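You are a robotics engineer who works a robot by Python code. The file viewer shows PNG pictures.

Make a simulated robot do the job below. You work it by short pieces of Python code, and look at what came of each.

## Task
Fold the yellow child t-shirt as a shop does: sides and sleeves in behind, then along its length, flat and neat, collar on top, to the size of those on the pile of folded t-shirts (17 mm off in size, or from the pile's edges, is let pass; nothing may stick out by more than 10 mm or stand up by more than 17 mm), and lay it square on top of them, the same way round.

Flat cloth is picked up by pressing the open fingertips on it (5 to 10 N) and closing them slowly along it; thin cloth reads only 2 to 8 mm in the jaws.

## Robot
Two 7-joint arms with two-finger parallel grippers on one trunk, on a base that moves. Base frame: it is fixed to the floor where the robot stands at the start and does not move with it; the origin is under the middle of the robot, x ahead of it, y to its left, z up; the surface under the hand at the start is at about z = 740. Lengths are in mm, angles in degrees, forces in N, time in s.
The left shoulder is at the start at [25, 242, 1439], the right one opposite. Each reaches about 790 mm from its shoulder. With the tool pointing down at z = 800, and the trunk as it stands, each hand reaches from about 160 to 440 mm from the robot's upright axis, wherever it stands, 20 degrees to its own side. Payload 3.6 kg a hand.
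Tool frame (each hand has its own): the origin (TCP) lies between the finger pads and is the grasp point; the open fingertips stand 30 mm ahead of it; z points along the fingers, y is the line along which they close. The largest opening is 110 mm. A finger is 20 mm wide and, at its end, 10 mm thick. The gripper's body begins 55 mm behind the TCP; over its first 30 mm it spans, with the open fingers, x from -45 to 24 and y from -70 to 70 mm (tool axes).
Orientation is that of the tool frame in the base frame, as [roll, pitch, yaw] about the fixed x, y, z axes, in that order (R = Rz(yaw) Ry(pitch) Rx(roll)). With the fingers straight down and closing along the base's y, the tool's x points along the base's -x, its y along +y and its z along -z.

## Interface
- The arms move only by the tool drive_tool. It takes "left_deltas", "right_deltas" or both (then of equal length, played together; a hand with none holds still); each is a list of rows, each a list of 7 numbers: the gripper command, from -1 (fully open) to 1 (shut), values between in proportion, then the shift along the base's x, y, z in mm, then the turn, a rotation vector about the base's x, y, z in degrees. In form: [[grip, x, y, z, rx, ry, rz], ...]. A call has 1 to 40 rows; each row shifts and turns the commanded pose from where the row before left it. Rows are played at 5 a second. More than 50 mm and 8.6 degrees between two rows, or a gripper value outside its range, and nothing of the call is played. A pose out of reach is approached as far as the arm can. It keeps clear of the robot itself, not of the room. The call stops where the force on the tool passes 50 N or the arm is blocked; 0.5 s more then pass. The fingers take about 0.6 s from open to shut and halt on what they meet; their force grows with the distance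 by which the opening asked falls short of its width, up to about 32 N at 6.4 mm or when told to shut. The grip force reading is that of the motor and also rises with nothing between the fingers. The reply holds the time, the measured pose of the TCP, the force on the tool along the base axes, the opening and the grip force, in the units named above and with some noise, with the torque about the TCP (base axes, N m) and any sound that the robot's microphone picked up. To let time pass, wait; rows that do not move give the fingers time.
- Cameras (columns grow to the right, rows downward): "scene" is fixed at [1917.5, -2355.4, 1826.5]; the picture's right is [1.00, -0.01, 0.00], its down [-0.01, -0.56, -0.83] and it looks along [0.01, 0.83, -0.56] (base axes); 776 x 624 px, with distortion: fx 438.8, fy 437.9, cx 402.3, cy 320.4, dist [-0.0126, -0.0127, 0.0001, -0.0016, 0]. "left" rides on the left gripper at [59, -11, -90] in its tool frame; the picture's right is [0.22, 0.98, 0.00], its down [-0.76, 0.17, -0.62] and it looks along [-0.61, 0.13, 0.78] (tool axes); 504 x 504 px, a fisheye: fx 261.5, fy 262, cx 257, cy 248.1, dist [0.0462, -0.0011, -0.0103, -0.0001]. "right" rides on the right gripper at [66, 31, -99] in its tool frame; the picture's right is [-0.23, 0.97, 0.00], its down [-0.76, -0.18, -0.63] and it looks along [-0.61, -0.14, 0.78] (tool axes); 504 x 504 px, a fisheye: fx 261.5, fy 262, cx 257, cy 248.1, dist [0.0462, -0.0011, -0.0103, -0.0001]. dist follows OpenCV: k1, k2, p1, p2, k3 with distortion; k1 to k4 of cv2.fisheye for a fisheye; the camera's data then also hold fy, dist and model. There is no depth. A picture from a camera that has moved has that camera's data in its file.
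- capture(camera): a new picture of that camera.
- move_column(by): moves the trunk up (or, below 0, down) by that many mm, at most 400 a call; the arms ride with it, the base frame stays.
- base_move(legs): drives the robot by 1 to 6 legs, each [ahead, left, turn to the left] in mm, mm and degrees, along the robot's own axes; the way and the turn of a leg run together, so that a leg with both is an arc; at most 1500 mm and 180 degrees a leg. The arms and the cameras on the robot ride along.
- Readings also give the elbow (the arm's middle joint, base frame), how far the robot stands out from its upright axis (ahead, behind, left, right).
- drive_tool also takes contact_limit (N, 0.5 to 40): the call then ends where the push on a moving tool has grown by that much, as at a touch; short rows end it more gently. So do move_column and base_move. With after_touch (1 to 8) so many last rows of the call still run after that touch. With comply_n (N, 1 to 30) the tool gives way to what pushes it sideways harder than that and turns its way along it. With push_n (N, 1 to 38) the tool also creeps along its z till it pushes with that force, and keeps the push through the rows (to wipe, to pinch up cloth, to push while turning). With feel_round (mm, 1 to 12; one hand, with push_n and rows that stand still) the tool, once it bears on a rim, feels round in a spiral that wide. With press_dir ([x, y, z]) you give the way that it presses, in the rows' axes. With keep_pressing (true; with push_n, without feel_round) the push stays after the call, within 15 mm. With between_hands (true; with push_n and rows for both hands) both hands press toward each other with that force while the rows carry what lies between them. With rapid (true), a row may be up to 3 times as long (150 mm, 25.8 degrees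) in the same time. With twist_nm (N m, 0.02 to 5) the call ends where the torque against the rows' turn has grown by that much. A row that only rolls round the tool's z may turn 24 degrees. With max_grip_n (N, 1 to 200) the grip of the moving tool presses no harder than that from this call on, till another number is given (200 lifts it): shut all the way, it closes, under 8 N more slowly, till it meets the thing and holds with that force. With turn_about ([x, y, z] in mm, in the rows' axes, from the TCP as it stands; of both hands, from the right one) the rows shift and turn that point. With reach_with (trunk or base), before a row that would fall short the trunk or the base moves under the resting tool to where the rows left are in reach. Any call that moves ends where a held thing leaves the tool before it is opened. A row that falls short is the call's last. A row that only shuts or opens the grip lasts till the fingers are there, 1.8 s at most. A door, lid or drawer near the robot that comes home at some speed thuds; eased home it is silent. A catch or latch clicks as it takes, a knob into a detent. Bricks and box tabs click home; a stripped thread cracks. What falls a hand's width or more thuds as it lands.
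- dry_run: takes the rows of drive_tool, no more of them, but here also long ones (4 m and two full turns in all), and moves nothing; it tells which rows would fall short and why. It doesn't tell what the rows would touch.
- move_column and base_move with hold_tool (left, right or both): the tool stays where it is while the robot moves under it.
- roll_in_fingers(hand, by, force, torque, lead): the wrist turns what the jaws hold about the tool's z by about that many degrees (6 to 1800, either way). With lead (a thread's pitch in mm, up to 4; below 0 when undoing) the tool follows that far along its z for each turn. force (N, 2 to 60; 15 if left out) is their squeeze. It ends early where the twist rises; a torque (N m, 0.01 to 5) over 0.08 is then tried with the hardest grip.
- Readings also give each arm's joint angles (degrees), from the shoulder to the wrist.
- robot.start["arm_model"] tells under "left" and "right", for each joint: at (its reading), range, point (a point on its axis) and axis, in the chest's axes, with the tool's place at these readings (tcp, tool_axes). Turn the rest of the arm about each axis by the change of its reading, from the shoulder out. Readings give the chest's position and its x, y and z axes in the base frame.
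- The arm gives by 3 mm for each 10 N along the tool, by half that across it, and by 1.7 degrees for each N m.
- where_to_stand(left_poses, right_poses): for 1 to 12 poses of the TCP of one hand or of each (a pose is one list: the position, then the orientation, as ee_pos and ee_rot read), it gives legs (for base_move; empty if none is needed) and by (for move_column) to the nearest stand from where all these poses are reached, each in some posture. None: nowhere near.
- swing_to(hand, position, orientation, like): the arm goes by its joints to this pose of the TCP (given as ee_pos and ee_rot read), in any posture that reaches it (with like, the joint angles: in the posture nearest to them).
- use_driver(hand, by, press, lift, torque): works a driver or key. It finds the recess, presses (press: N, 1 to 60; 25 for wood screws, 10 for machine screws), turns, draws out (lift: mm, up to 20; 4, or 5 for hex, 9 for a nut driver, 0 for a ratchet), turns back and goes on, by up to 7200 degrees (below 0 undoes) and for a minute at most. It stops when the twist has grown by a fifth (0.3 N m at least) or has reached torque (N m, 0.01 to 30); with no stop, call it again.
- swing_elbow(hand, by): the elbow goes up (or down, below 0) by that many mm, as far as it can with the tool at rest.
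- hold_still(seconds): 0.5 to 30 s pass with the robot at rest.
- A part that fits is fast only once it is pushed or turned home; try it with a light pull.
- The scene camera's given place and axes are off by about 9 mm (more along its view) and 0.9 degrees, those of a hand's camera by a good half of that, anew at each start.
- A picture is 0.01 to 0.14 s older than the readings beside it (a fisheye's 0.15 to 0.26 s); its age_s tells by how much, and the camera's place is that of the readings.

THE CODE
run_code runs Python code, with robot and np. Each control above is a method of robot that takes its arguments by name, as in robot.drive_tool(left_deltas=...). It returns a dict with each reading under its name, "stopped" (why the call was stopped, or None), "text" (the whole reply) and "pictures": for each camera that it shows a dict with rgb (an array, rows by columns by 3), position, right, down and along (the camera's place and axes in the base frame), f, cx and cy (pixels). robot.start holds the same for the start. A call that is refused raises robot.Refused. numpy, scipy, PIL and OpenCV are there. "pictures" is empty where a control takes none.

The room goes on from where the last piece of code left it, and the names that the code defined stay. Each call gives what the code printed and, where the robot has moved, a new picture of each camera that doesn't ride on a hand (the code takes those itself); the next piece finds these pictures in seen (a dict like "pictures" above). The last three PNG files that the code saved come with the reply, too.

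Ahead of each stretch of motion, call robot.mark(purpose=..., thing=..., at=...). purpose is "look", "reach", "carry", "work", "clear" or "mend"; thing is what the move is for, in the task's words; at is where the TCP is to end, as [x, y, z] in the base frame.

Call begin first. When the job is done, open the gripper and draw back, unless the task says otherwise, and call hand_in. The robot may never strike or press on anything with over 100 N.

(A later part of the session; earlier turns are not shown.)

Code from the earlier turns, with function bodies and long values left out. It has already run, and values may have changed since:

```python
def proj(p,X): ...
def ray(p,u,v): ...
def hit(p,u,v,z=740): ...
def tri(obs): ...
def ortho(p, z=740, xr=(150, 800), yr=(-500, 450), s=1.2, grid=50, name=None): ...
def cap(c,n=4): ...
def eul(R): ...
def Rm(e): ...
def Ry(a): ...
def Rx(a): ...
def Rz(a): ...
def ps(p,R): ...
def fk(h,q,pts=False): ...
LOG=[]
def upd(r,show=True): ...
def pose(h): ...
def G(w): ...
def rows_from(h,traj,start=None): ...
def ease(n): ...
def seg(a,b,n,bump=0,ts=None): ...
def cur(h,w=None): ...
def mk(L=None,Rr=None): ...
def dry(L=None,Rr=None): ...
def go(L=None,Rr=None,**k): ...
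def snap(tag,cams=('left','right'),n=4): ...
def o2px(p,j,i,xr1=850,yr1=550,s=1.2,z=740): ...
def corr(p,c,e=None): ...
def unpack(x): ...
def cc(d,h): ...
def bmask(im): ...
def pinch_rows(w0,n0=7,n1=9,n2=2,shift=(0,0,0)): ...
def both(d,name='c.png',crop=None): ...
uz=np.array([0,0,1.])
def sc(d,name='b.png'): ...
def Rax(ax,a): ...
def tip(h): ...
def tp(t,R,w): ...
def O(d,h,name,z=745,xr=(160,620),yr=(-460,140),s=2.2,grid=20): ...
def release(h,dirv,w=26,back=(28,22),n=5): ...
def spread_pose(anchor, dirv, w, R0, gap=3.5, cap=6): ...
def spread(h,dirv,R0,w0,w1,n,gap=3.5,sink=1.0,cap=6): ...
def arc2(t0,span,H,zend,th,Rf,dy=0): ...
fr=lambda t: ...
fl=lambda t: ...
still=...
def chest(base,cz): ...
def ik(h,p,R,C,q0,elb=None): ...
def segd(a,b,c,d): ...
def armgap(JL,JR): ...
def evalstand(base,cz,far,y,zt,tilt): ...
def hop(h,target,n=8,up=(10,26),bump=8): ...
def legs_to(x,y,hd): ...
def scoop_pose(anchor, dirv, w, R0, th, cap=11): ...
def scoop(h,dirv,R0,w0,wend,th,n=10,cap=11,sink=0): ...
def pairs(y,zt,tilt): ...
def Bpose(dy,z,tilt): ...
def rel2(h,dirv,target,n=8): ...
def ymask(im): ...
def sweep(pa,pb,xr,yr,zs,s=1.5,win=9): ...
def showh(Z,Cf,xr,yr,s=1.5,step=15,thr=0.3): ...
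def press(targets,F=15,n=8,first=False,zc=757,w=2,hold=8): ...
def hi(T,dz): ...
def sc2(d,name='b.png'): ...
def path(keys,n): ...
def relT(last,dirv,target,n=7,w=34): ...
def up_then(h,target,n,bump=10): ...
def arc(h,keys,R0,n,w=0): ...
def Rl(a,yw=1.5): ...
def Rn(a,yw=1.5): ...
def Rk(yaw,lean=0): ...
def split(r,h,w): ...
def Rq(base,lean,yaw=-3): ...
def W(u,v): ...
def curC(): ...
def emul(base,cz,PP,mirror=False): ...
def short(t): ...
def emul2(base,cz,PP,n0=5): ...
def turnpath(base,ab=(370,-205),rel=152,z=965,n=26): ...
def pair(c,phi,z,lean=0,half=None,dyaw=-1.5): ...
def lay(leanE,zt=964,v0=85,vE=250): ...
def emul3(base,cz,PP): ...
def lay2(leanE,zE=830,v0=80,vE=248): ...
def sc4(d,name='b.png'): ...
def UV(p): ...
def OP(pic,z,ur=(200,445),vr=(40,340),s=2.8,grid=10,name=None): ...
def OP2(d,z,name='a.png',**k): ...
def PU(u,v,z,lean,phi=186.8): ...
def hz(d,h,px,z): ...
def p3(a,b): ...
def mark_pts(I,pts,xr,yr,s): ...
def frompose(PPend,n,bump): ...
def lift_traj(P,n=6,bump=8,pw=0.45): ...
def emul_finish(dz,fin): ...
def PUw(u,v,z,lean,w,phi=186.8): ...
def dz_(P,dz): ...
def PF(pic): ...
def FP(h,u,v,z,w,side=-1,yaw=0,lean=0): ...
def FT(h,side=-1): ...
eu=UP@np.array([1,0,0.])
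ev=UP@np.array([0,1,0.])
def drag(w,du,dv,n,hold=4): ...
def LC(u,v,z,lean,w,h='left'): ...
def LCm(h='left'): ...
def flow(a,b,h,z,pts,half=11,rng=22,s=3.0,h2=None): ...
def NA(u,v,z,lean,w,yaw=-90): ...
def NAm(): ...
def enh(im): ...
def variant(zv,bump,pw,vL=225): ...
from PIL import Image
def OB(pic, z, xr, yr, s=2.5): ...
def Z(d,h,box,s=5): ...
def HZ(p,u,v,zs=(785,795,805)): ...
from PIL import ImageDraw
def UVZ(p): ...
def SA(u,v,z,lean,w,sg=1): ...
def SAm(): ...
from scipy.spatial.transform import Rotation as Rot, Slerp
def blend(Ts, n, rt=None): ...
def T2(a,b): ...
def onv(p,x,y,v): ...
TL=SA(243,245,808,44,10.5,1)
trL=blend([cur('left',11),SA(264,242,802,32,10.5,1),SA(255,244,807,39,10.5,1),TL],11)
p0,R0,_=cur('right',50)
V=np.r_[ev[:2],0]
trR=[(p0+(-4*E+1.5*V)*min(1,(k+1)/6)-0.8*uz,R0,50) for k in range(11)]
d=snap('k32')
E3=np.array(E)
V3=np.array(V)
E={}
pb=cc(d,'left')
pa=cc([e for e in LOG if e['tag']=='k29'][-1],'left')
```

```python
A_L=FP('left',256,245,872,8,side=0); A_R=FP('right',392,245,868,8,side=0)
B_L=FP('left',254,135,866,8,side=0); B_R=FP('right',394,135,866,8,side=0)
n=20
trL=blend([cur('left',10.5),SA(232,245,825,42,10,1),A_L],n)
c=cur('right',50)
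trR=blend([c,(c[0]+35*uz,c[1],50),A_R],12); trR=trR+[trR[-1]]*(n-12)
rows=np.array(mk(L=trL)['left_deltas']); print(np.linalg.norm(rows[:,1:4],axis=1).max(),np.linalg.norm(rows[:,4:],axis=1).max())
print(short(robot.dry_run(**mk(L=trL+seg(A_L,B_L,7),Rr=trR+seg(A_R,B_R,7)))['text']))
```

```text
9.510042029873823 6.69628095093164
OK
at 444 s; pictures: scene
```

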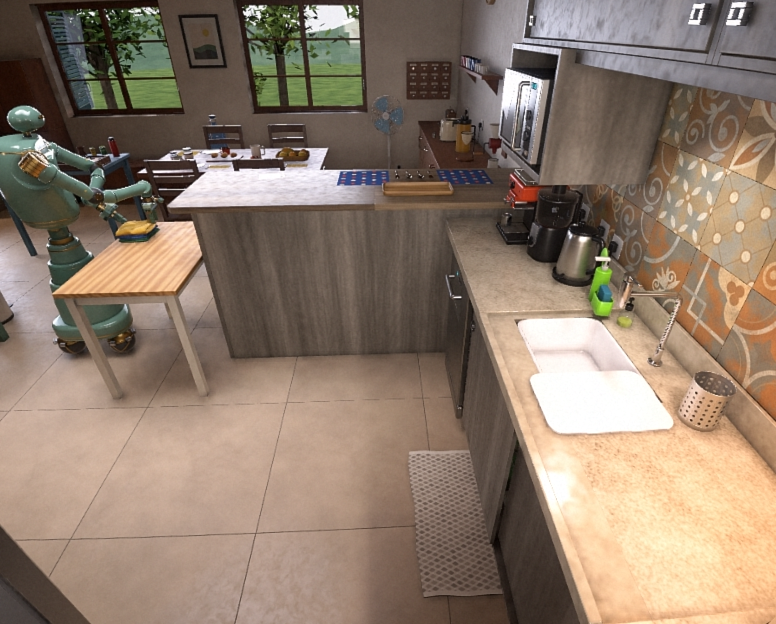

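```python
n=17
trL=blend([cur('left',10.5),SA(232,245,825,42,10,1),A_L],n)
trR=blend([c,(c[0]+35*uz,c[1],50),A_R],12); trR=trR+[trR[-1]]*(n-12)
robot.mark(purpose='reach',thing='yellow t-shirt: the length fold',at=[float(x) for x in B_L[0]])
r=go(L=trL,Rr=trR)
dA=snap('k33')
OP2(dA,800,'k33.png',ur=(195,445),vr=(60,330),s=3.4)
```

```text
stopped: None
left [217.7 280.4 902. ] [ 179.6   -0.1 -171.4] F [-0.5 -0.9  0. ] w 9.5 gf 0.1 q [  56.    7.  -78.   94.   94. -121.   98.]
right [350.7 299.  893.7] [-179.4    0.5    8.2] F [ 0.9  0.2 -0.1] w 9.0 gf 0.1 q [ 39.  -0. -30.  80. 144. 140.   2.]
base [-108.9, 104.2, 33.0] chest [-81.9, 120.9, 1263.2] t 448.1
at 448 s; pictures: scene, k33.png
```

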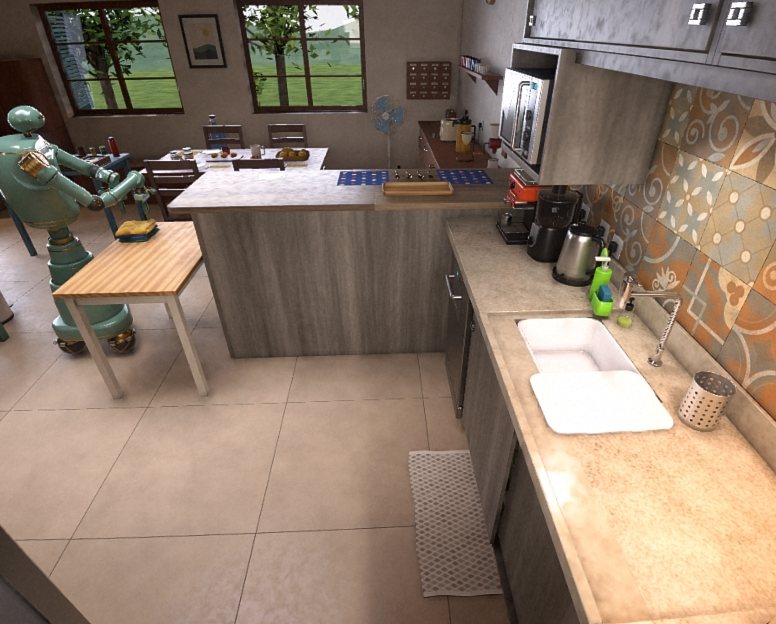

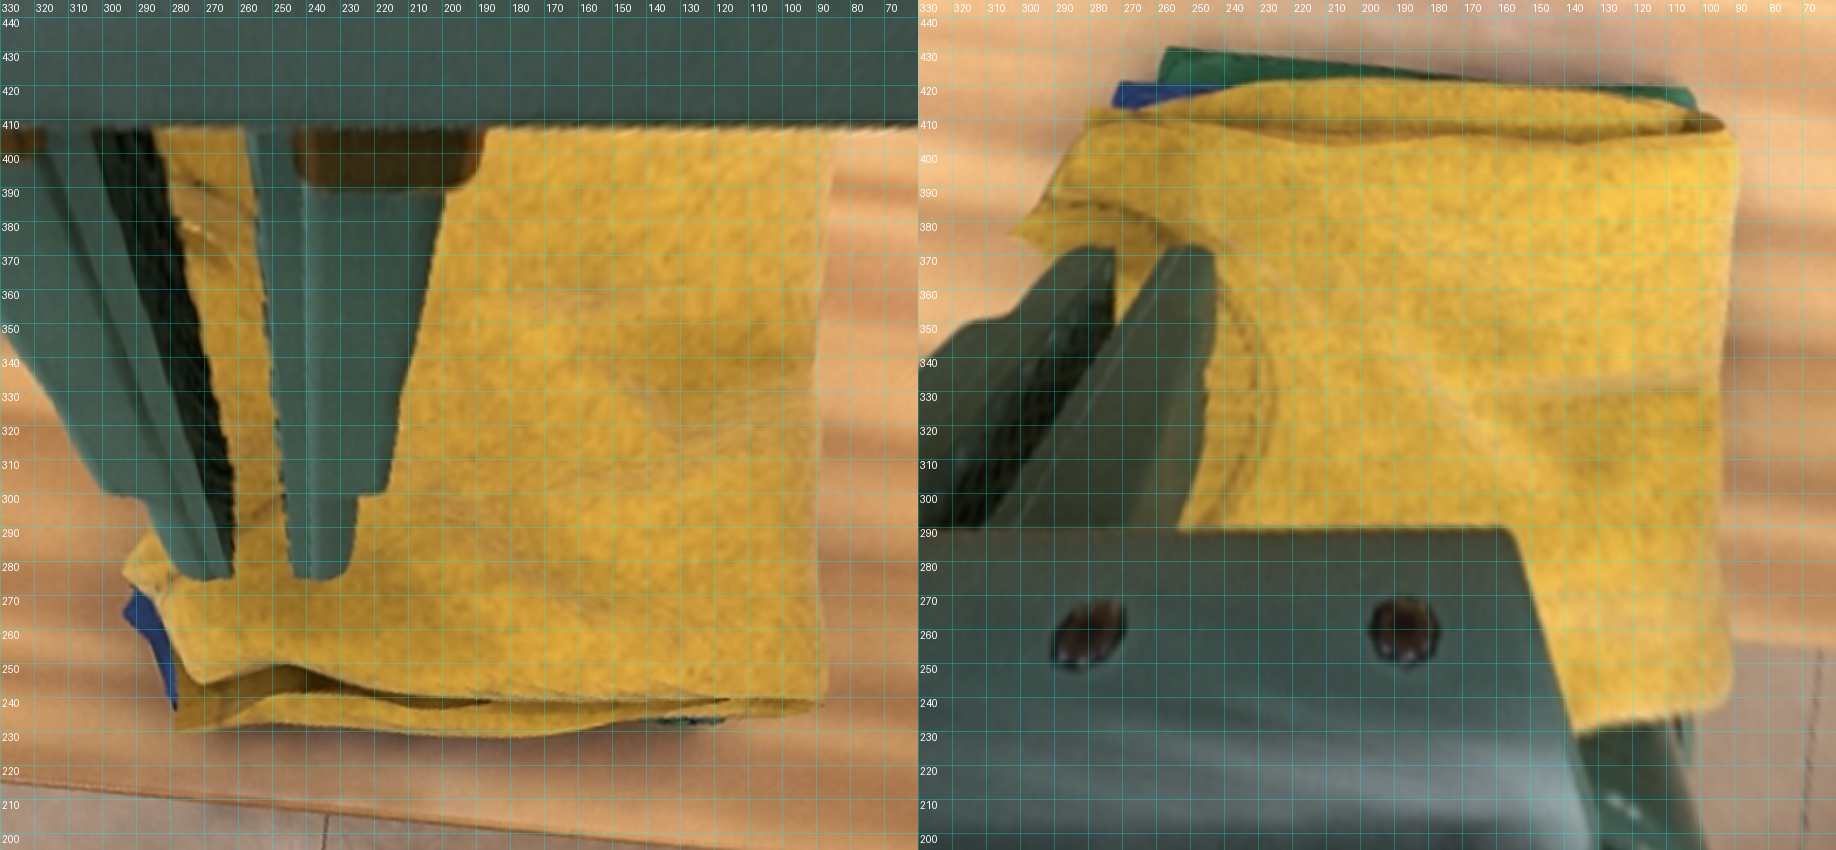

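```python
B_L=FP('left',254,135,860,8,side=0); B_R=FP('right',394,135,858,8,side=0)
r=go(L=seg(cur('left',8),B_L,7),Rr=seg(cur('right',8),B_R,7))
dB=snap('k34')
OP2(dB,800,'k34.png',ur=(195,445),vr=(60,330),s=3.4)
zs=np.arange(772,835,1.0)
def HM(pa,pb,ur=(220,430),vr=(70,315),zs=zs,win=11):
    Zm,Cf=sweep(PF(pa),PF(pb),ur,vr,zs,s=1.5,win=win)[:2]
    return Zm,Cf
out=sweep(PF(cc(dA,'left')),PF(cc(dB,'left')),(220,430),(70,315),zs)
print(type(out),[np.shape(o) for o in out])
x=showh(out[0],out[1],(220,430),(70,315)); print(type(x))
```

```text
stopped: None
left [231.5 169.2 889.2] [ 179.8   -0.1 -171.8] F [-0.4 -0.9 -0.4] w 9.5 gf 0.2 q [  55.  -10.  -83.   81.   88. -118.  102.]
right [370.7 189.6 888.1] [179.9  -0.1   8.1] F [ 0.7  0.4 -0.2] w 9.0 gf 0.0 q [ 29.  15. -26.  97. 146. 146.  -5.]
base [-108.9, 104.2, 33.0] chest [-81.8, 120.4, 1263.1] t 449.9
<class 'tuple'> [(315, 367), (315, 367)]
      300  285  270  255  240  225  210  195  180  165  150  135  120  105   90   75
 415    .    .    .    .    .    .    .    .    .    .    .    .    .    .    .    .
 400    .    .    .    .    .    .    .    .    .    .    .    .    .    .    .    .
 385    .    .  797    .    .    .    .    .    .    .    .    .    .    .    .    .
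 370    .    .  788    .    .    .    .    .    .    .    .    .    .    .    .    .
 355    .    .  786    .    .    .    .    .    .    .    .    .    .    .    .    .
 340    .    .    .    .    .    .    .    .    .    .    .    .    .    .    .    .
 325    .    .    .    .    .    .    .    .    .    .    .    .    .    .    .  830
 310    .    .    .    .    .    .    .    .    .    .    .    .    .    .    .    .
 295    .    .    .    .    .    .    .    .    .    .    .    .    .  795    .    .
 280    .    .    .    .    .  815  797  791  830    .    .  801    .    .  798    .
 265    .    .  799  779  789  807  807  807  797    .    .    .    .    .    .    .
 250    .    .  786  779  805  808  791  799  781  772  772  772  772  775  775    .
 235    .    .    .    .    .    .  818  813  783  772  776    .    .    .    .    .
<class 'NoneType'>
at 450 s; pictures: scene, k34.png
```

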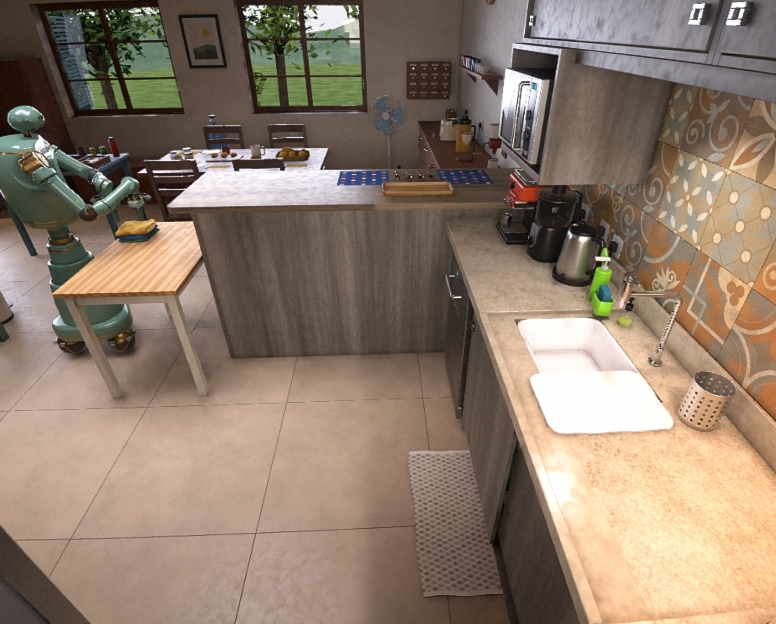

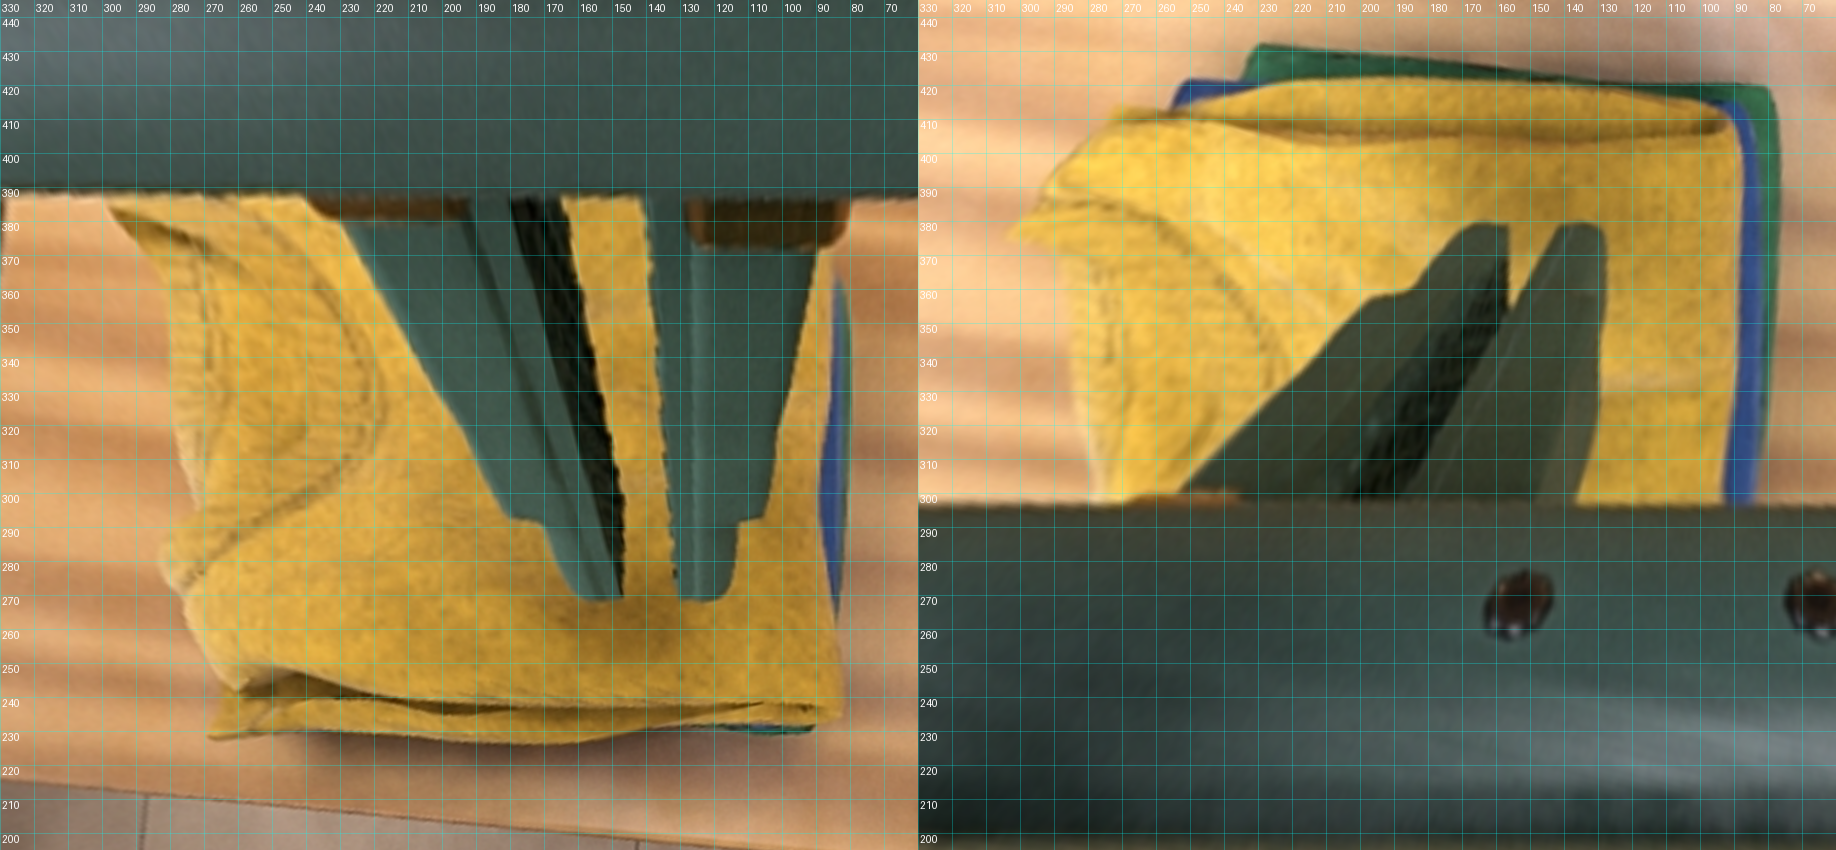

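```python
import cv2
def ortho(pic,z,ur,vr,s,du=0,dv=0):
    us=np.arange(ur[1],ur[0],-1/s); vs=np.arange(vr[1],vr[0],-1/s)
    U,Vv=np.meshgrid(us+du,vs+dv,indexing='ij')
    P=U[...,None]*E3+Vv[...,None]*V3+np.array([0,0,z])+np.r_[W(0,0)[:2],0]
    uv=proj(pic,P.reshape(-1,3)).reshape(U.shape+(2,)).astype(np.float32)
    return cv2.remap(np.asarray(pic['rgb']).astype(np.float32),uv[...,0],uv[...,1],cv2.INTER_LINEAR)
def yel(im):
    R_,G_,B_=im[...,0],im[...,1],im[...,2]
    return (R_>90)&(G_>0.62*R_)&(G_<0.92*R_)&(B_<0.45*R_)
def hp(im,s):
    g=np.log(im[...,:2].sum(-1)+20); return cv2.GaussianBlur(g,(0,0),0.7*s)-cv2.GaussianBlur(g,(0,0),3.0*s)
def vol(pa,pb,ur,vr,zs,s=1.0,du=0,dv=0,sig=5):
    out=[]
    for z in zs:
        a=ortho(pa,z,ur,vr,s); b=ortho(pb,z,ur,vr,s,du,dv)
        m=cv2.erode((yel(a)&yel(b)).astype(np.uint8),np.ones((5,5))).astype(np.float32)
        A=np.clip(hp(a,s),-.04,.04)*m; B=np.clip(hp(b,s),-.04,.04)*m
        f=lambda x:cv2.GaussianBlur(x,(0,0),sig*s)
        c=f(A*B)/np.sqrt(f(A*A)*f(B*B)+1e-11); c[f(m)<0.45]=0
        out.append(c)
    return np.array(out)
def hmap(pa,pb,ur=(220,430),vr=(70,315),zs=np.arange(778,832,1.0),dus=np.arange(-4,4.1,1),axis='u'):
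    Vs=[vol(pa,pb,ur,vr,zs,**({'du':q} if axis=='u' else {'dv':q})) for q in dus]
    sc=[np.maximum(v.max(0)-0.3,0).sum() for v in Vs]; k=int(np.argmax(sc))
    Vm=np.max(Vs[max(0,k-1):k+2],axis=0)
    print('offset',dus[k],np.round(sc))
    return zs[Vm.argmax(0)],Vm.max(0)
def prh(Zm,Cf,ur=(220,430),vr=(70,315),thr=0.5,us=range(415,229,-15),vs=range(295,80,-15)):
    print('    '+''.join('%5d'%v for v in vs))
    for u in us:
        row=''
        for v in vs:
            i=int(ur[1]-u); j=int(vr[1]-v); z=Zm[i-3:i+4,j-3:j+4]; c=Cf[i-3:i+4,j-3:j+4]
            row+='%5d'%np.median(z[c>thr]) if (c>thr).mean()>0.4 else '    .'
        print('%4d'%u+row)
HL=hmap(cc(dA,'left'),cc(dB,'left')); prh(*HL)
HR=hmap(cc(dA,'right'),cc(dB,'right')); prh(*HR)
```

```text
offset -2.0 [1849. 3285. 4500. 4035. 2590. 1663. 1301. 1074.  918.]
      295  280  265  250  235  220  205  190  175  160  145  130  115  100   85
 415    .    .    .    .    .    .    .    .    .    .    .    .    .    .    .
 400    .  783    .    .    .    .    .    .    .    .    .    .    .    .    .
 385    .    .  790    .    .    .    .    .    .    .    .    .    .    .    .
 370    .    .  790    .    .    .    .    .    .    .    .    .    .    .    .
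 355    .    .  788    .    .    .    .    .    .    .    .    .    .    .    .
 340    .    .  815    .    .    .    .    .    .    .    .    .    .    .    .
 325    .    .    .    .    .    .  811    .    .    .  799    .    .    .    .
 310    .    .    .    .    .    .    .    .    .    .    .    .    .    .    .
 295    .    .    .  799    .  802  801  798    .    .    .    .    .    .    .
 280    .    .    .  803    .  826  805  806    .    .    .    .    .  807    .
 265    .    .  778  778  807  808  807  808  809    .    .  805  804  804    .
 250    .    .  789  805  808  808  808  808  808  808  807  805  804  804  778
 235    .    .    .  801    .    .  809  822  783  780  796  815  826    .    .
offset 0.0 [1189. 2028. 3664. 5531. 6206. 4741. 2595. 1553. 1187.]
      295  280  265  250  235  220  205  190  175  160  145  130  115  100   85
 415    .    .    .  815  792  784  786  786  785  786  787  790  804    .    .
 400    .  799  796  795  799  801  803  806  807  808  809  790  778  807    .
 385  796  799  796  797  800  801  802  805  808    .    .  811  812  810    .
 370  786  792  796  792  796  799  800  800    .    .    .    .  810  809    .
 355    .    .    .    .  792  795  797    .    .    .    .    .  824  805    .
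 340    .    .    .    .  792  792    .    .    .    .    .    .  806  804    .
 325    .    .    .    .  791    .    .    .    .    .    .    .  798  798    .
 310    .    .    .    .    .    .    .    .    .    .    .    .  801  802    .
 295    .    .    .    .    .    .    .    .    .    .    .    .    .    .    .
 280    .    .    .    .    .    .    .    .    .    .    .    .  778    .    .
 265    .    .    .    .    .    .    .    .    .    .    .    .    .    .    .
 250    .    .    .    .    .    .    .    .    .    .    .    .    .    .    .
 235    .    .    .    .    .    .    .    .    .    .    .    .    .    .    .
at 450 s; pictures: none, as the robot has not moved
```

```python
def TPv(h,u,va,za,w,gap,sgn=-1,cap=7):
    # anchor fingertip centre at (u,va,za); the other finger lies toward sgn*v, its tip 'gap' higher
    R0=FP(h,u,va,za,w,side=0)[1]
    a=np.clip(np.arcsin(np.clip(gap/(w+10),-1,1)),-np.radians(cap),np.radians(cap))
    dvec=sgn*V3
    Rt=Rot.from_rotvec(np.cross(dvec,uz)*a).as_matrix()
    R=Rt@R0; c=Rt@dvec
    P=np.r_[W(u,va)[:2],za]
    return (P+c*(w/2+5)-30*R[:,2],R,w)
def tips(T): return [np.round(UVZ(T[0]+T[1]@np.array([0,s*(T[2]/2+5),30])),1).tolist() for s in(-1,1)]
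def stroke(h,u,va,za,v1,n=6,w0=8,gap=3.5,sgn=-1):
    w1=abs(v1-va)-10
    tr=[TPv(h,u,va,za,w0+(w1-w0)*(k+1)/n,gap,sgn) for k in range(n)]
    tr+=[TPv(h,u,va,za,w1,gap/2,sgn),TPv(h,u,va,za,w1,0,sgn)]
    return tr,w1
sL,wL=stroke('left',251,142,790.5,90); sR,wR=stroke('right',395,144,790.5,92)
aL=seg(cur('left',8),TPv('left',251,142,790.5,8,3.5),7); aR=seg(cur('right',8),TPv('right',395,144,790.5,8,3.5),7)
print(tips(aL[-1]),tips(sL[5]),tips(sL[-1]),tips(sR[5]))
print(short(robot.dry_run(**mk(L=aL+sL,Rr=aR+sR))['text']))
robot.mark(purpose='work',thing='yellow t-shirt: smooth and press the length fold',at=[float(x) for x in sL[-1][0]])
r=go(L=aL+sL,Rr=aR+sR)
r=upd(robot.drive_tool(left_deltas=still(wL,7),right_deltas=still(wR,7),push_n=22))
print(FT('left',-1),FT('left',1),FT('right',-1),FT('right',1))
d=snap('k35'); OP2(d,792,'k35.png',ur=(195,445),vr=(50,320),s=3.4)
```

```text
[[251.0, 124.1, 792.7], [251.0, 142.0, 790.5]] [[251.0, 90.1, 794.0], [251.0, 142.0, 790.5]] [[251.0, 90.0, 790.5], [251.0, 142.0, 790.5]] [[395.0, 144.0, 790.5], [395.0, 92.1, 794.0]]
OK
stopped: None
left [232.1 152.4 822.4] [-179.8    0.1 -171.6] F [-1.2  0.7  5. ] w 42.0 gf 0.0 q [  47.  -14.  -85.   69.   74. -106.   91.]
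right [373.2 175.7 823. ] [179.9  -0.2   8.1] F [0.8 2.2 5.8] w 41.4 gf 0.1 q [ 21.   7. -15.  90. 144. 131.  -7.]
base [-108.9, 104.2, 33.0] chest [-82.5, 121.3, 1263.1] t 453.4
stopped: None
left [232.7 152.7 807.8] [-179.8    0.  -171.6] F [-0.9 -1.1 -0.1] w 42.0 gf 0.1 q [  46.  -15.  -85.   66.   72. -104.   88.]
right [374.2 175.5 808.7] [180.    0.    8.2] F [0.9 0.  0.5] w 41.7 gf 0.1 q [ 21.   6. -14.  88. 144. 127.  -6.]
base [-108.9, 104.5, 33.0] chest [-81.1, 121.4, 1262.4] t 455.3
[252.4  91.4 777.9] [252.3 143.4 777.7] [395.6  93.8 778.7] [395.7 145.5 778.7]
Traceback (most recent call last):
  File "code227", line 24, in <module>
    d=snap('k35'); OP2(d,792,'k35.png',ur=(195,445),vr=(50,320),s=3.4)
                   ~~~^^^^^^^^^^^^^^^^^^^^^^^^^^^^^^^^^^^^^^^^^^^^^^^^
  File "code127", line 16, in OP2
    Image.fromarray(np.hstack([np.array(OP(cc(d,h),z,**k)) for h in ('left','right')])).save(name)
                                        ~~^^^^^^^^^^^^^^^
  File "code127", line 14, in OP
    return ortho(q,z=z,xr=ur,yr=vr,s=s,grid=grid,name=name)
TypeError: ortho() got an unexpected keyword argument 'xr'. Did you mean 'ur'?
at 455 s; pictures: scene
```

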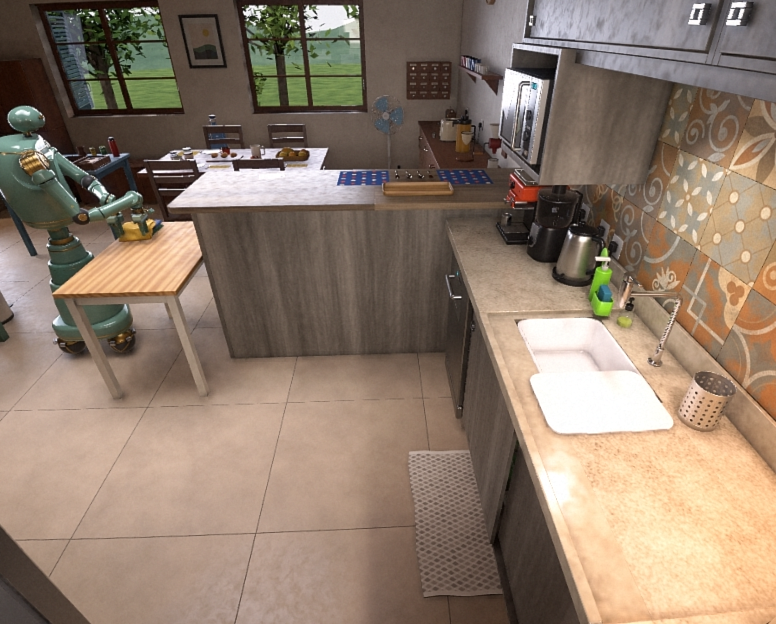

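```python
print(r['text'])
ortho3=ortho
def OPn(pic,z,ur=(195,445),vr=(50,320),s=3.4,grid=10):
    im=np.clip(ortho3(pic,z,ur,vr,s),0,255).astype(np.uint8)
    I=Image.fromarray(im); D=ImageDraw.Draw(I,'RGBA')
    for u in range(int(ur[0])//grid*grid+grid,int(ur[1]),grid):
        y=(ur[1]-u)*s; D.line([(0,y),(I.width,y)],fill=(0,255,255,50)); D.text((2,y-10),str(u),fill=(255,255,255))
    for v in range(int(vr[0])//grid*grid+grid,int(vr[1]),grid):
        x=(vr[1]-v)*s; D.line([(x,0),(x,I.height)],fill=(0,255,255,50)); D.text((x+2,2),str(v),fill=(255,255,255))
    return np.array(I)
def OP2n(d,z,name,**k):
    Image.fromarray(np.hstack([OPn(cc(d,h),z,**k) for h in ('left','right')])).save(name)
d=snap('k36',('left','right','scene'),6)
Image.fromarray(np.hstack([d['left']['rgb'],d['right']['rgb']]).astype(np.uint8)).resize((2016,1008),Image.BICUBIC).save('k36.png')
sc4(d,'k37.png')
```

```text
time: 455.3
left_ee_pos: [232.7, 152.7, 807.8]
left_ee_rot: [-179.8, 0.0, -171.6]
left_contact_force: [-0.9, -1.1, -0.1]
left_mean force: [0.02, -3.81, 11.48]
left_ft_torque: [0.13, -0.11, 0.01]
left_width: 42.0
left_grip_force: 0.1
left_joint angles: [46.2, -14.7, -85.2, 66.2, 72.4, -103.6, 88.4]
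left_elbow: [25.1, 351.0, 1041.0]
right_ee_pos: [374.2, 175.5, 808.7]
right_ee_rot: [180.0, 0.0, 8.2]
right_contact_force: [0.9, 0.0, 0.5]
right_mean force: [1.04, -3.39, 14.2]
right_ft_torque: [-0.01, 0.15, 0.03]
right_width: 41.7
right_grip_force: 0.1
right_joint angles: [20.6, 6.0, -13.9, 88.1, 144.3, 127.2, -6.5]
right_elbow: [172.8, -32.0, 969.1]
left joints allow a turn about the tool's z of: [230.0, -50.0]
right joints allow a turn about the tool's z of: [10.0, -180.0]
trunk travel left (down, up): [-376.0, 387.0]
robot x, y, heading: [-108.9, 104.5, 33.0]
stands out: [530.0, 300.0, 310.0, 330.0]
chest position: [-81.1, 121.4, 1262.4]
chest axes: [[0.8351, 0.5428, -0.0891], [-0.545, 0.8384, 0.0002], [0.0749, 0.0484, 0.996]]
stops so far: 1, the hardest at 52 N
at 455 s; pictures: k37.png
```

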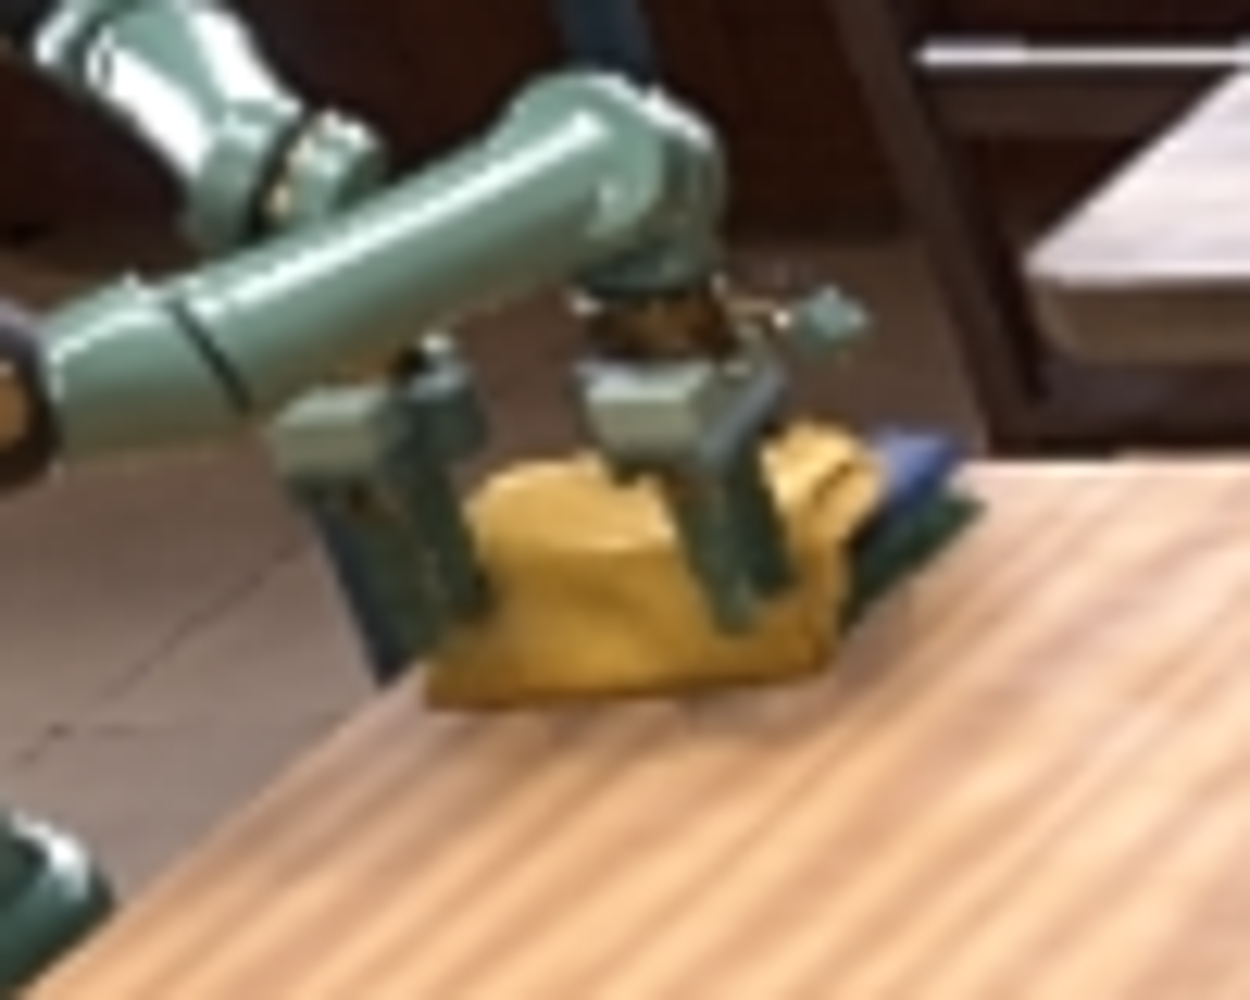

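View /workdir/runs/start0/k36.png

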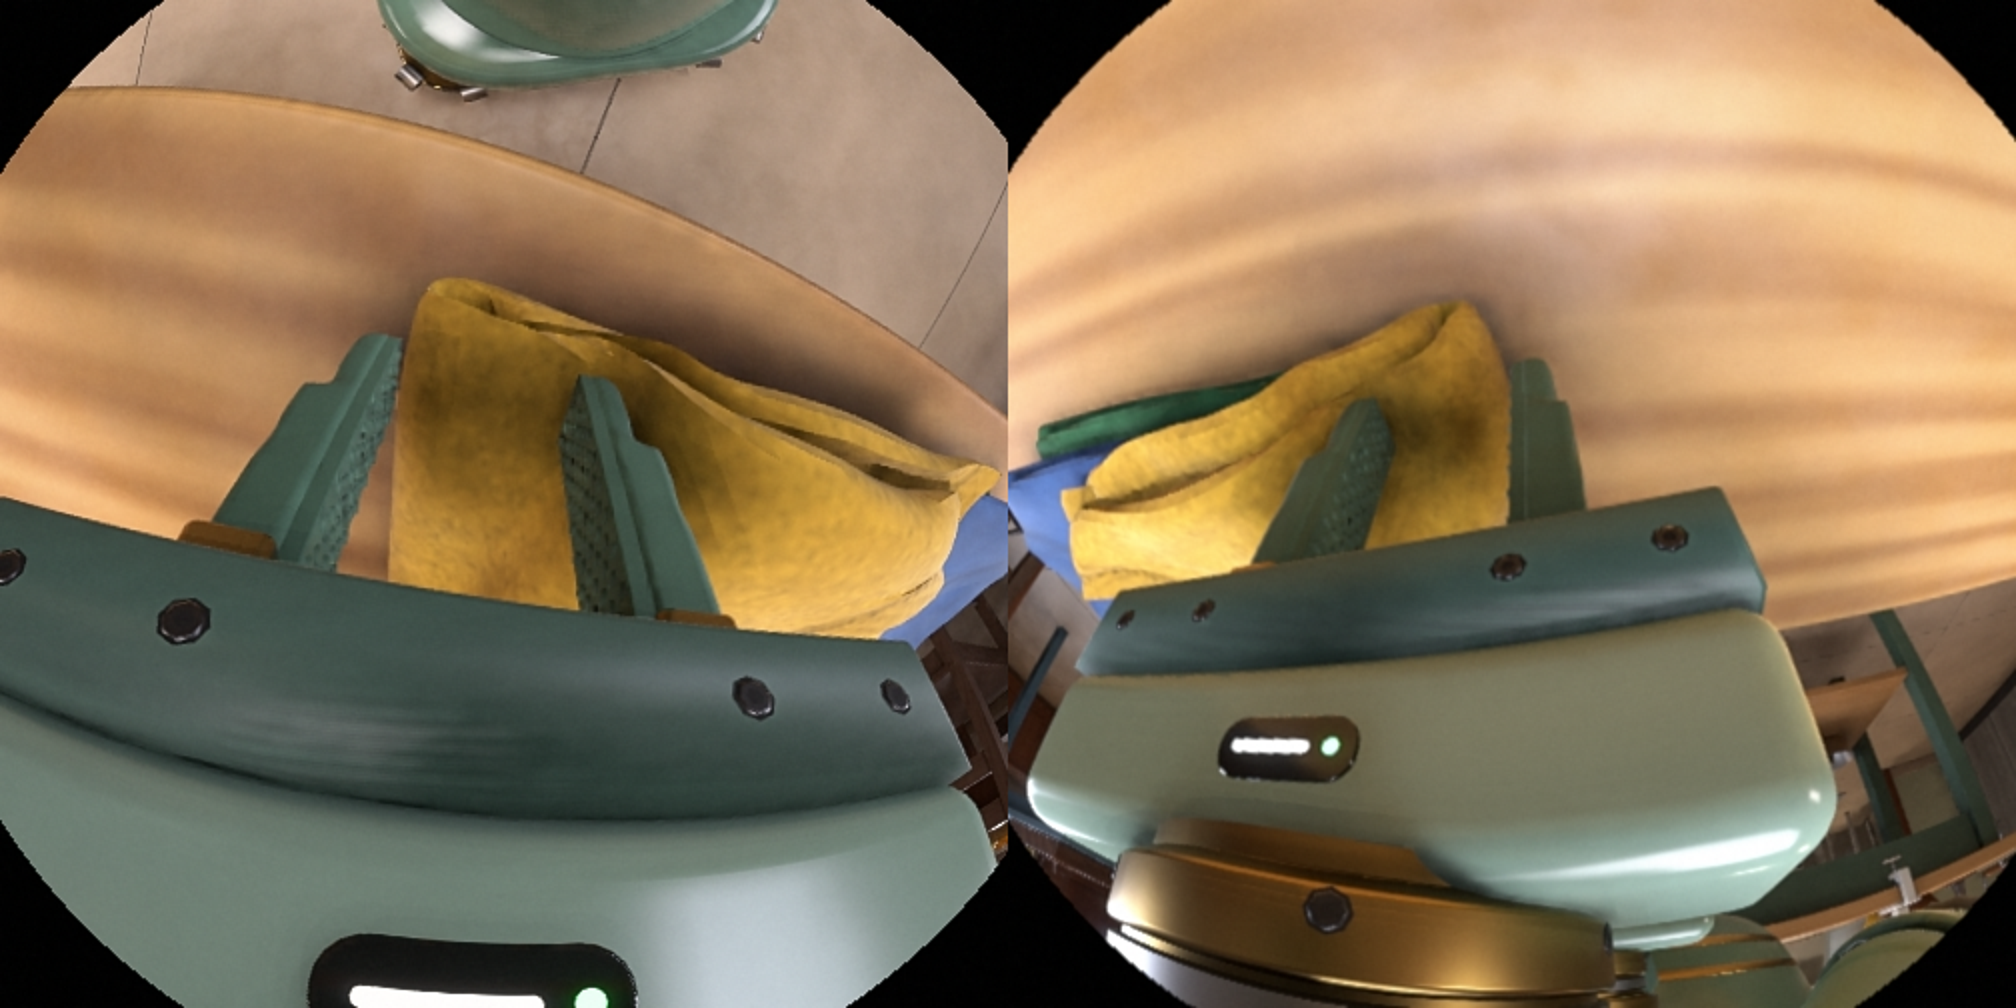

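```python
pr=cc(d,'right'); pl=cc(d,'left'); print(UVZ(pr['position']),UVZ(pl['position']))
Image.fromarray(np.hstack([Z(d,'right',(0,130,200,330),5),Z(d,'left',(304,150,504,350),5)])).save('k38.png')
for nm,(x,y) in dict(greenTop=(1040,425),greenBot=(1040,450),greenEnd=(1280,375),blue=(1008,470),hemF=(1062,492),foldF=(1462,300)).items():
    print(nm,[np.round(UVZ(hit(pr,(x-1008)/2,y/2,z)),0).tolist() for z in (745,755,765,775,786,800)])
for nm,(x,y) in dict(foldN=(440,280),hemN=(995,470)).items():
    print(nm,[np.round(UVZ(hit(pl,x/2,y/2,z)),0).tolist() for z in (745,755,765,775,786,800)])
# table corner from an earlier left picture
p0=cc([e for e in LOG if e['tag']=='k11'][-1],'left')
for x,y in ((1064,487),(850,788),(950,640),(600,280)):
    print('table',np.round(UVZ(hit(p0,x/2.5,y/2.5,742.8)),0))
p0=cc([e for e in LOG if e['tag']=='k1'][-1],'right')
for x,y in ((1140,30),(1200,280),(1275,445)):
    print('table',np.round(UVZ(hit(p0,(x-1008)/2,y/2,742.8)),0))
old=[e for e in LOG if e['tag']=='k30'][-1]
sa=Image.fromarray(np.asarray(old['scene']['rgb']).astype(np.uint8)).crop((100,200,180,255)).resize((960,660),Image.BICUBIC)
sb=Image.fromarray(np.asarray(d['scene']['rgb']).astype(np.uint8)).crop((100,200,180,255)).resize((960,660),Image.BICUBIC)
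Image.fromarray(np.hstack([sa,sb])).save('k39.png')
```

```text
[462.6  80.9 917.9] [194.4 111.7 893.7]
greenTop [[429.0, 332.0, 745.0], [431.0, 318.0, 755.0], [433.0, 303.0, 765.0], [435.0, 288.0, 775.0], [437.0, 272.0, 786.0], [440.0, 252.0, 800.0]]
greenBot [[417.0, 345.0, 745.0], [420.0, 330.0, 755.0], [422.0, 314.0, 765.0], [425.0, 299.0, 775.0], [428.0, 282.0, 786.0], [431.0, 261.0, 800.0]]
greenEnd [[408.0, 186.0, 745.0], [411.0, 180.0, 755.0], [414.0, 174.0, 765.0], [418.0, 168.0, 775.0], [421.0, 161.0, 786.0], [425.0, 153.0, 800.0]]
blue [[415.0, 387.0, 745.0], [418.0, 369.0, 755.0], [420.0, 351.0, 765.0], [423.0, 334.0, 775.0], [426.0, 314.0, 786.0], [430.0, 289.0, 800.0]]
hemF [[390.0, 351.0, 745.0], [394.0, 335.0, 755.0], [398.0, 320.0, 765.0], [403.0, 304.0, 775.0], [407.0, 287.0, 786.0], [413.0, 265.0, 800.0]]
foldF [[416.0, 111.0, 745.0], [419.0, 109.0, 755.0], [422.0, 108.0, 765.0], [424.0, 106.0, 775.0], [427.0, 104.0, 786.0], [431.0, 101.0, 800.0]]
foldN [[236.0, 100.0, 745.0], [234.0, 100.0, 755.0], [231.0, 101.0, 765.0], [228.0, 102.0, 775.0], [225.0, 103.0, 786.0], [221.0, 104.0, 800.0]]
hemN [[243.0, 351.0, 745.0], [240.0, 335.0, 755.0], [236.0, 319.0, 765.0], [233.0, 303.0, 775.0], [230.0, 285.0, 786.0], [225.0, 263.0, 800.0]]
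table [229. 424. 743.]
table [388. 413. 743.]
table [299. 414. 743.]
table [210. 264. 743.]
table [568. 398. 743.]
table [436. 415. 743.]
table [335. 420. 743.]
at 455 s; pictures: k38.png, k39.png
```

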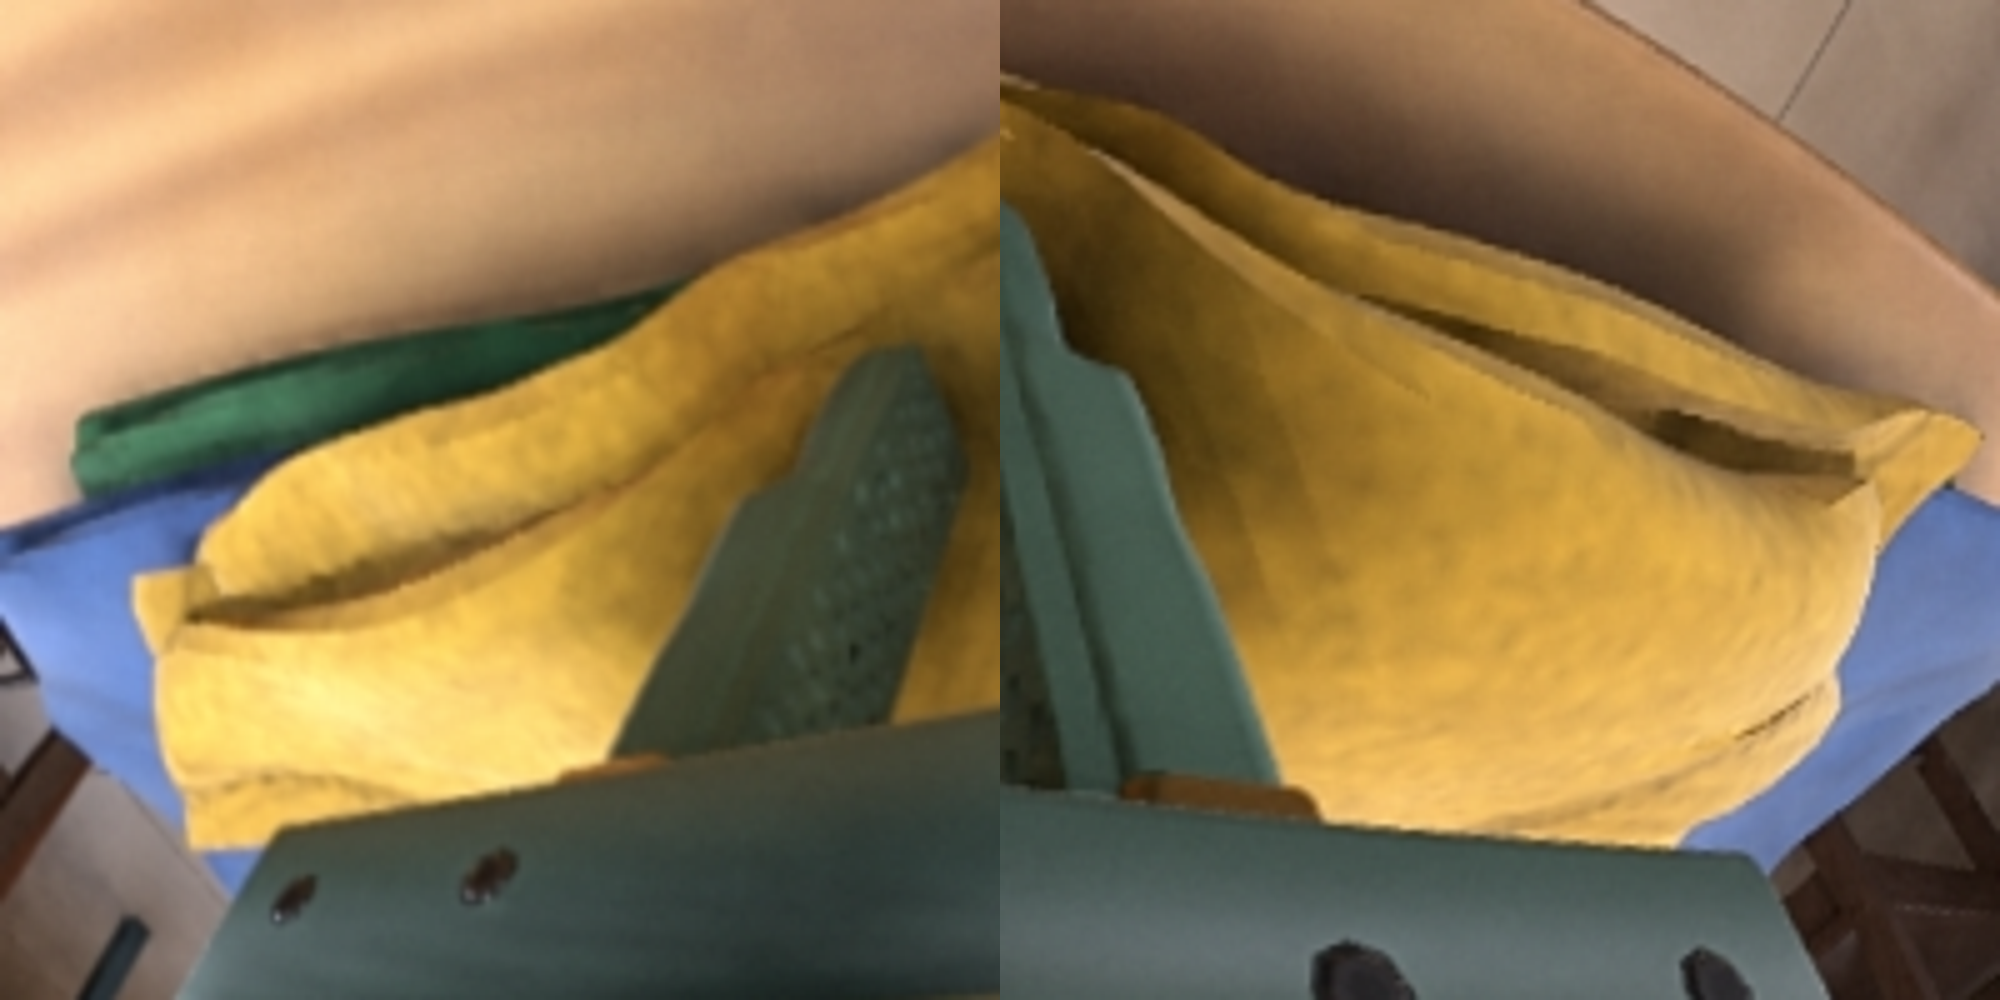

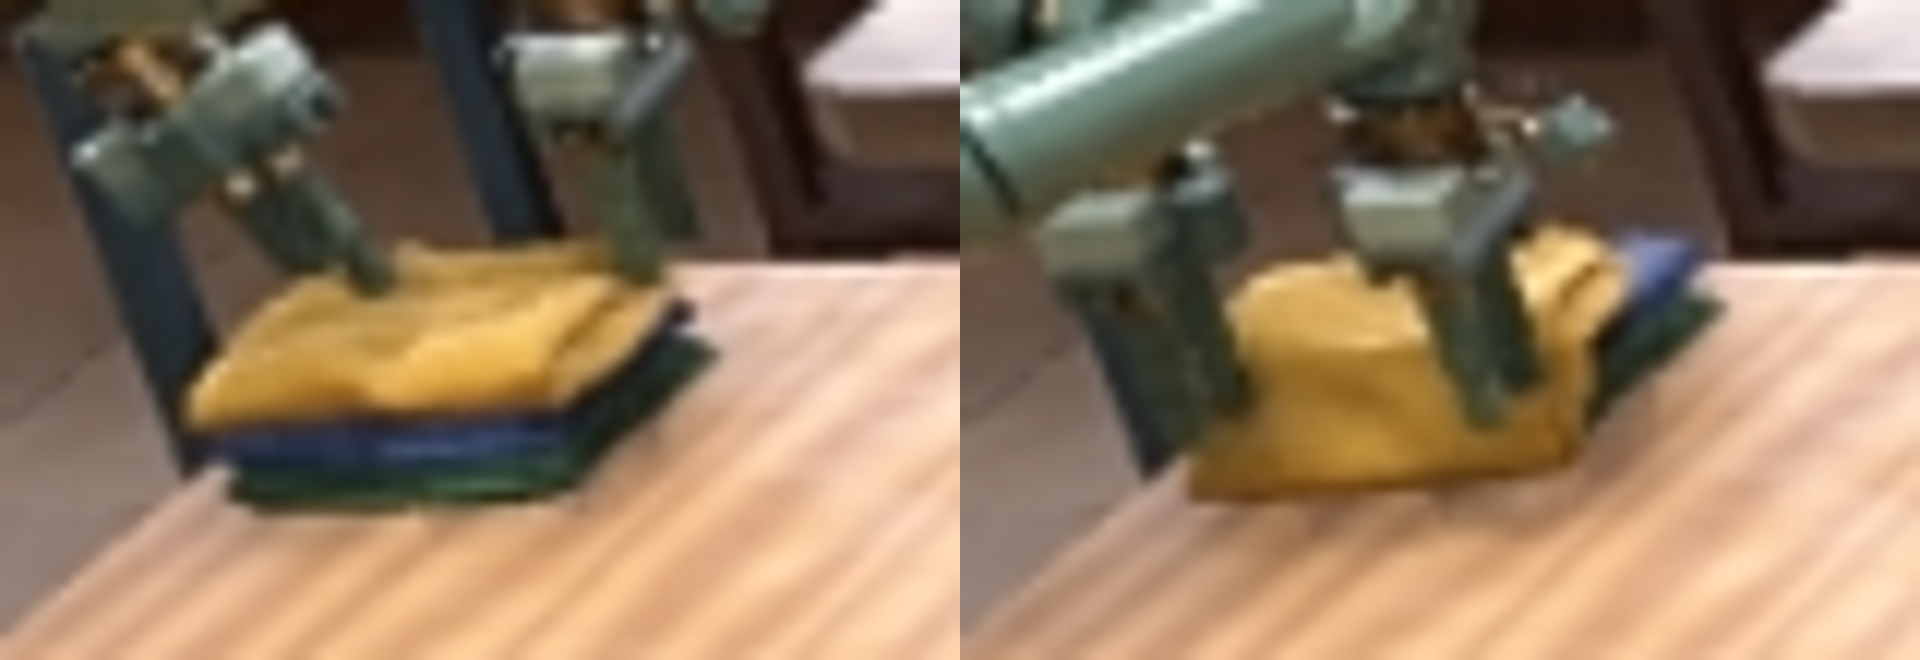

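```python
A_L=FP('left',246,232,858,6,side=0); A_R=FP('right',404,212,856,6,side=0)
cl=cur('left',42); cr=cur('right',42)
trL=blend([cl,(cl[0]+45*uz-2*V3,cl[1],40),A_L],11); trR=blend([cr,(cr[0]+45*uz-2*V3,cr[1],40),A_R],11)
print(short(robot.dry_run(**mk(L=trL,Rr=trR))['text']))
robot.mark(purpose='mend',thing='yellow t-shirt: reach its side edges to draw it back on the pile',at=[float(x) for x in A_L[0]])
r=go(L=trL,Rr=trR)
dC=snap('k40',('left','right','scene'),5)
OP2n(dC,786,'k40.png',ur=(195,455),vr=(70,390),s=2.9)
Image.fromarray(np.hstack([dC['left']['rgb'],dC['right']['rgb']]).astype(np.uint8)).resize((2016,1008),Image.BICUBIC).save('k41.png')
```

```text
OK
stopped: None
left [209.2 263.8 888.1] [ 179.9    0.3 -171.7] F [-0.4 -0.9 -0.6] w 5.6 gf 0.1 q [  53.    6.  -78.   95.   90. -121.   98.]
right [369.3 267.2 886.9] [179.8   0.1   8.2] F [ 1.   0.3 -0.2] w 6.7 gf 0.1 q [ 36.   2. -25.  82. 139. 142.  -5.]
base [-108.9, 104.2, 33.0] chest [-81.8, 120.5, 1262.9] t 458.3
at 458 s; pictures: scene, k40.png
```

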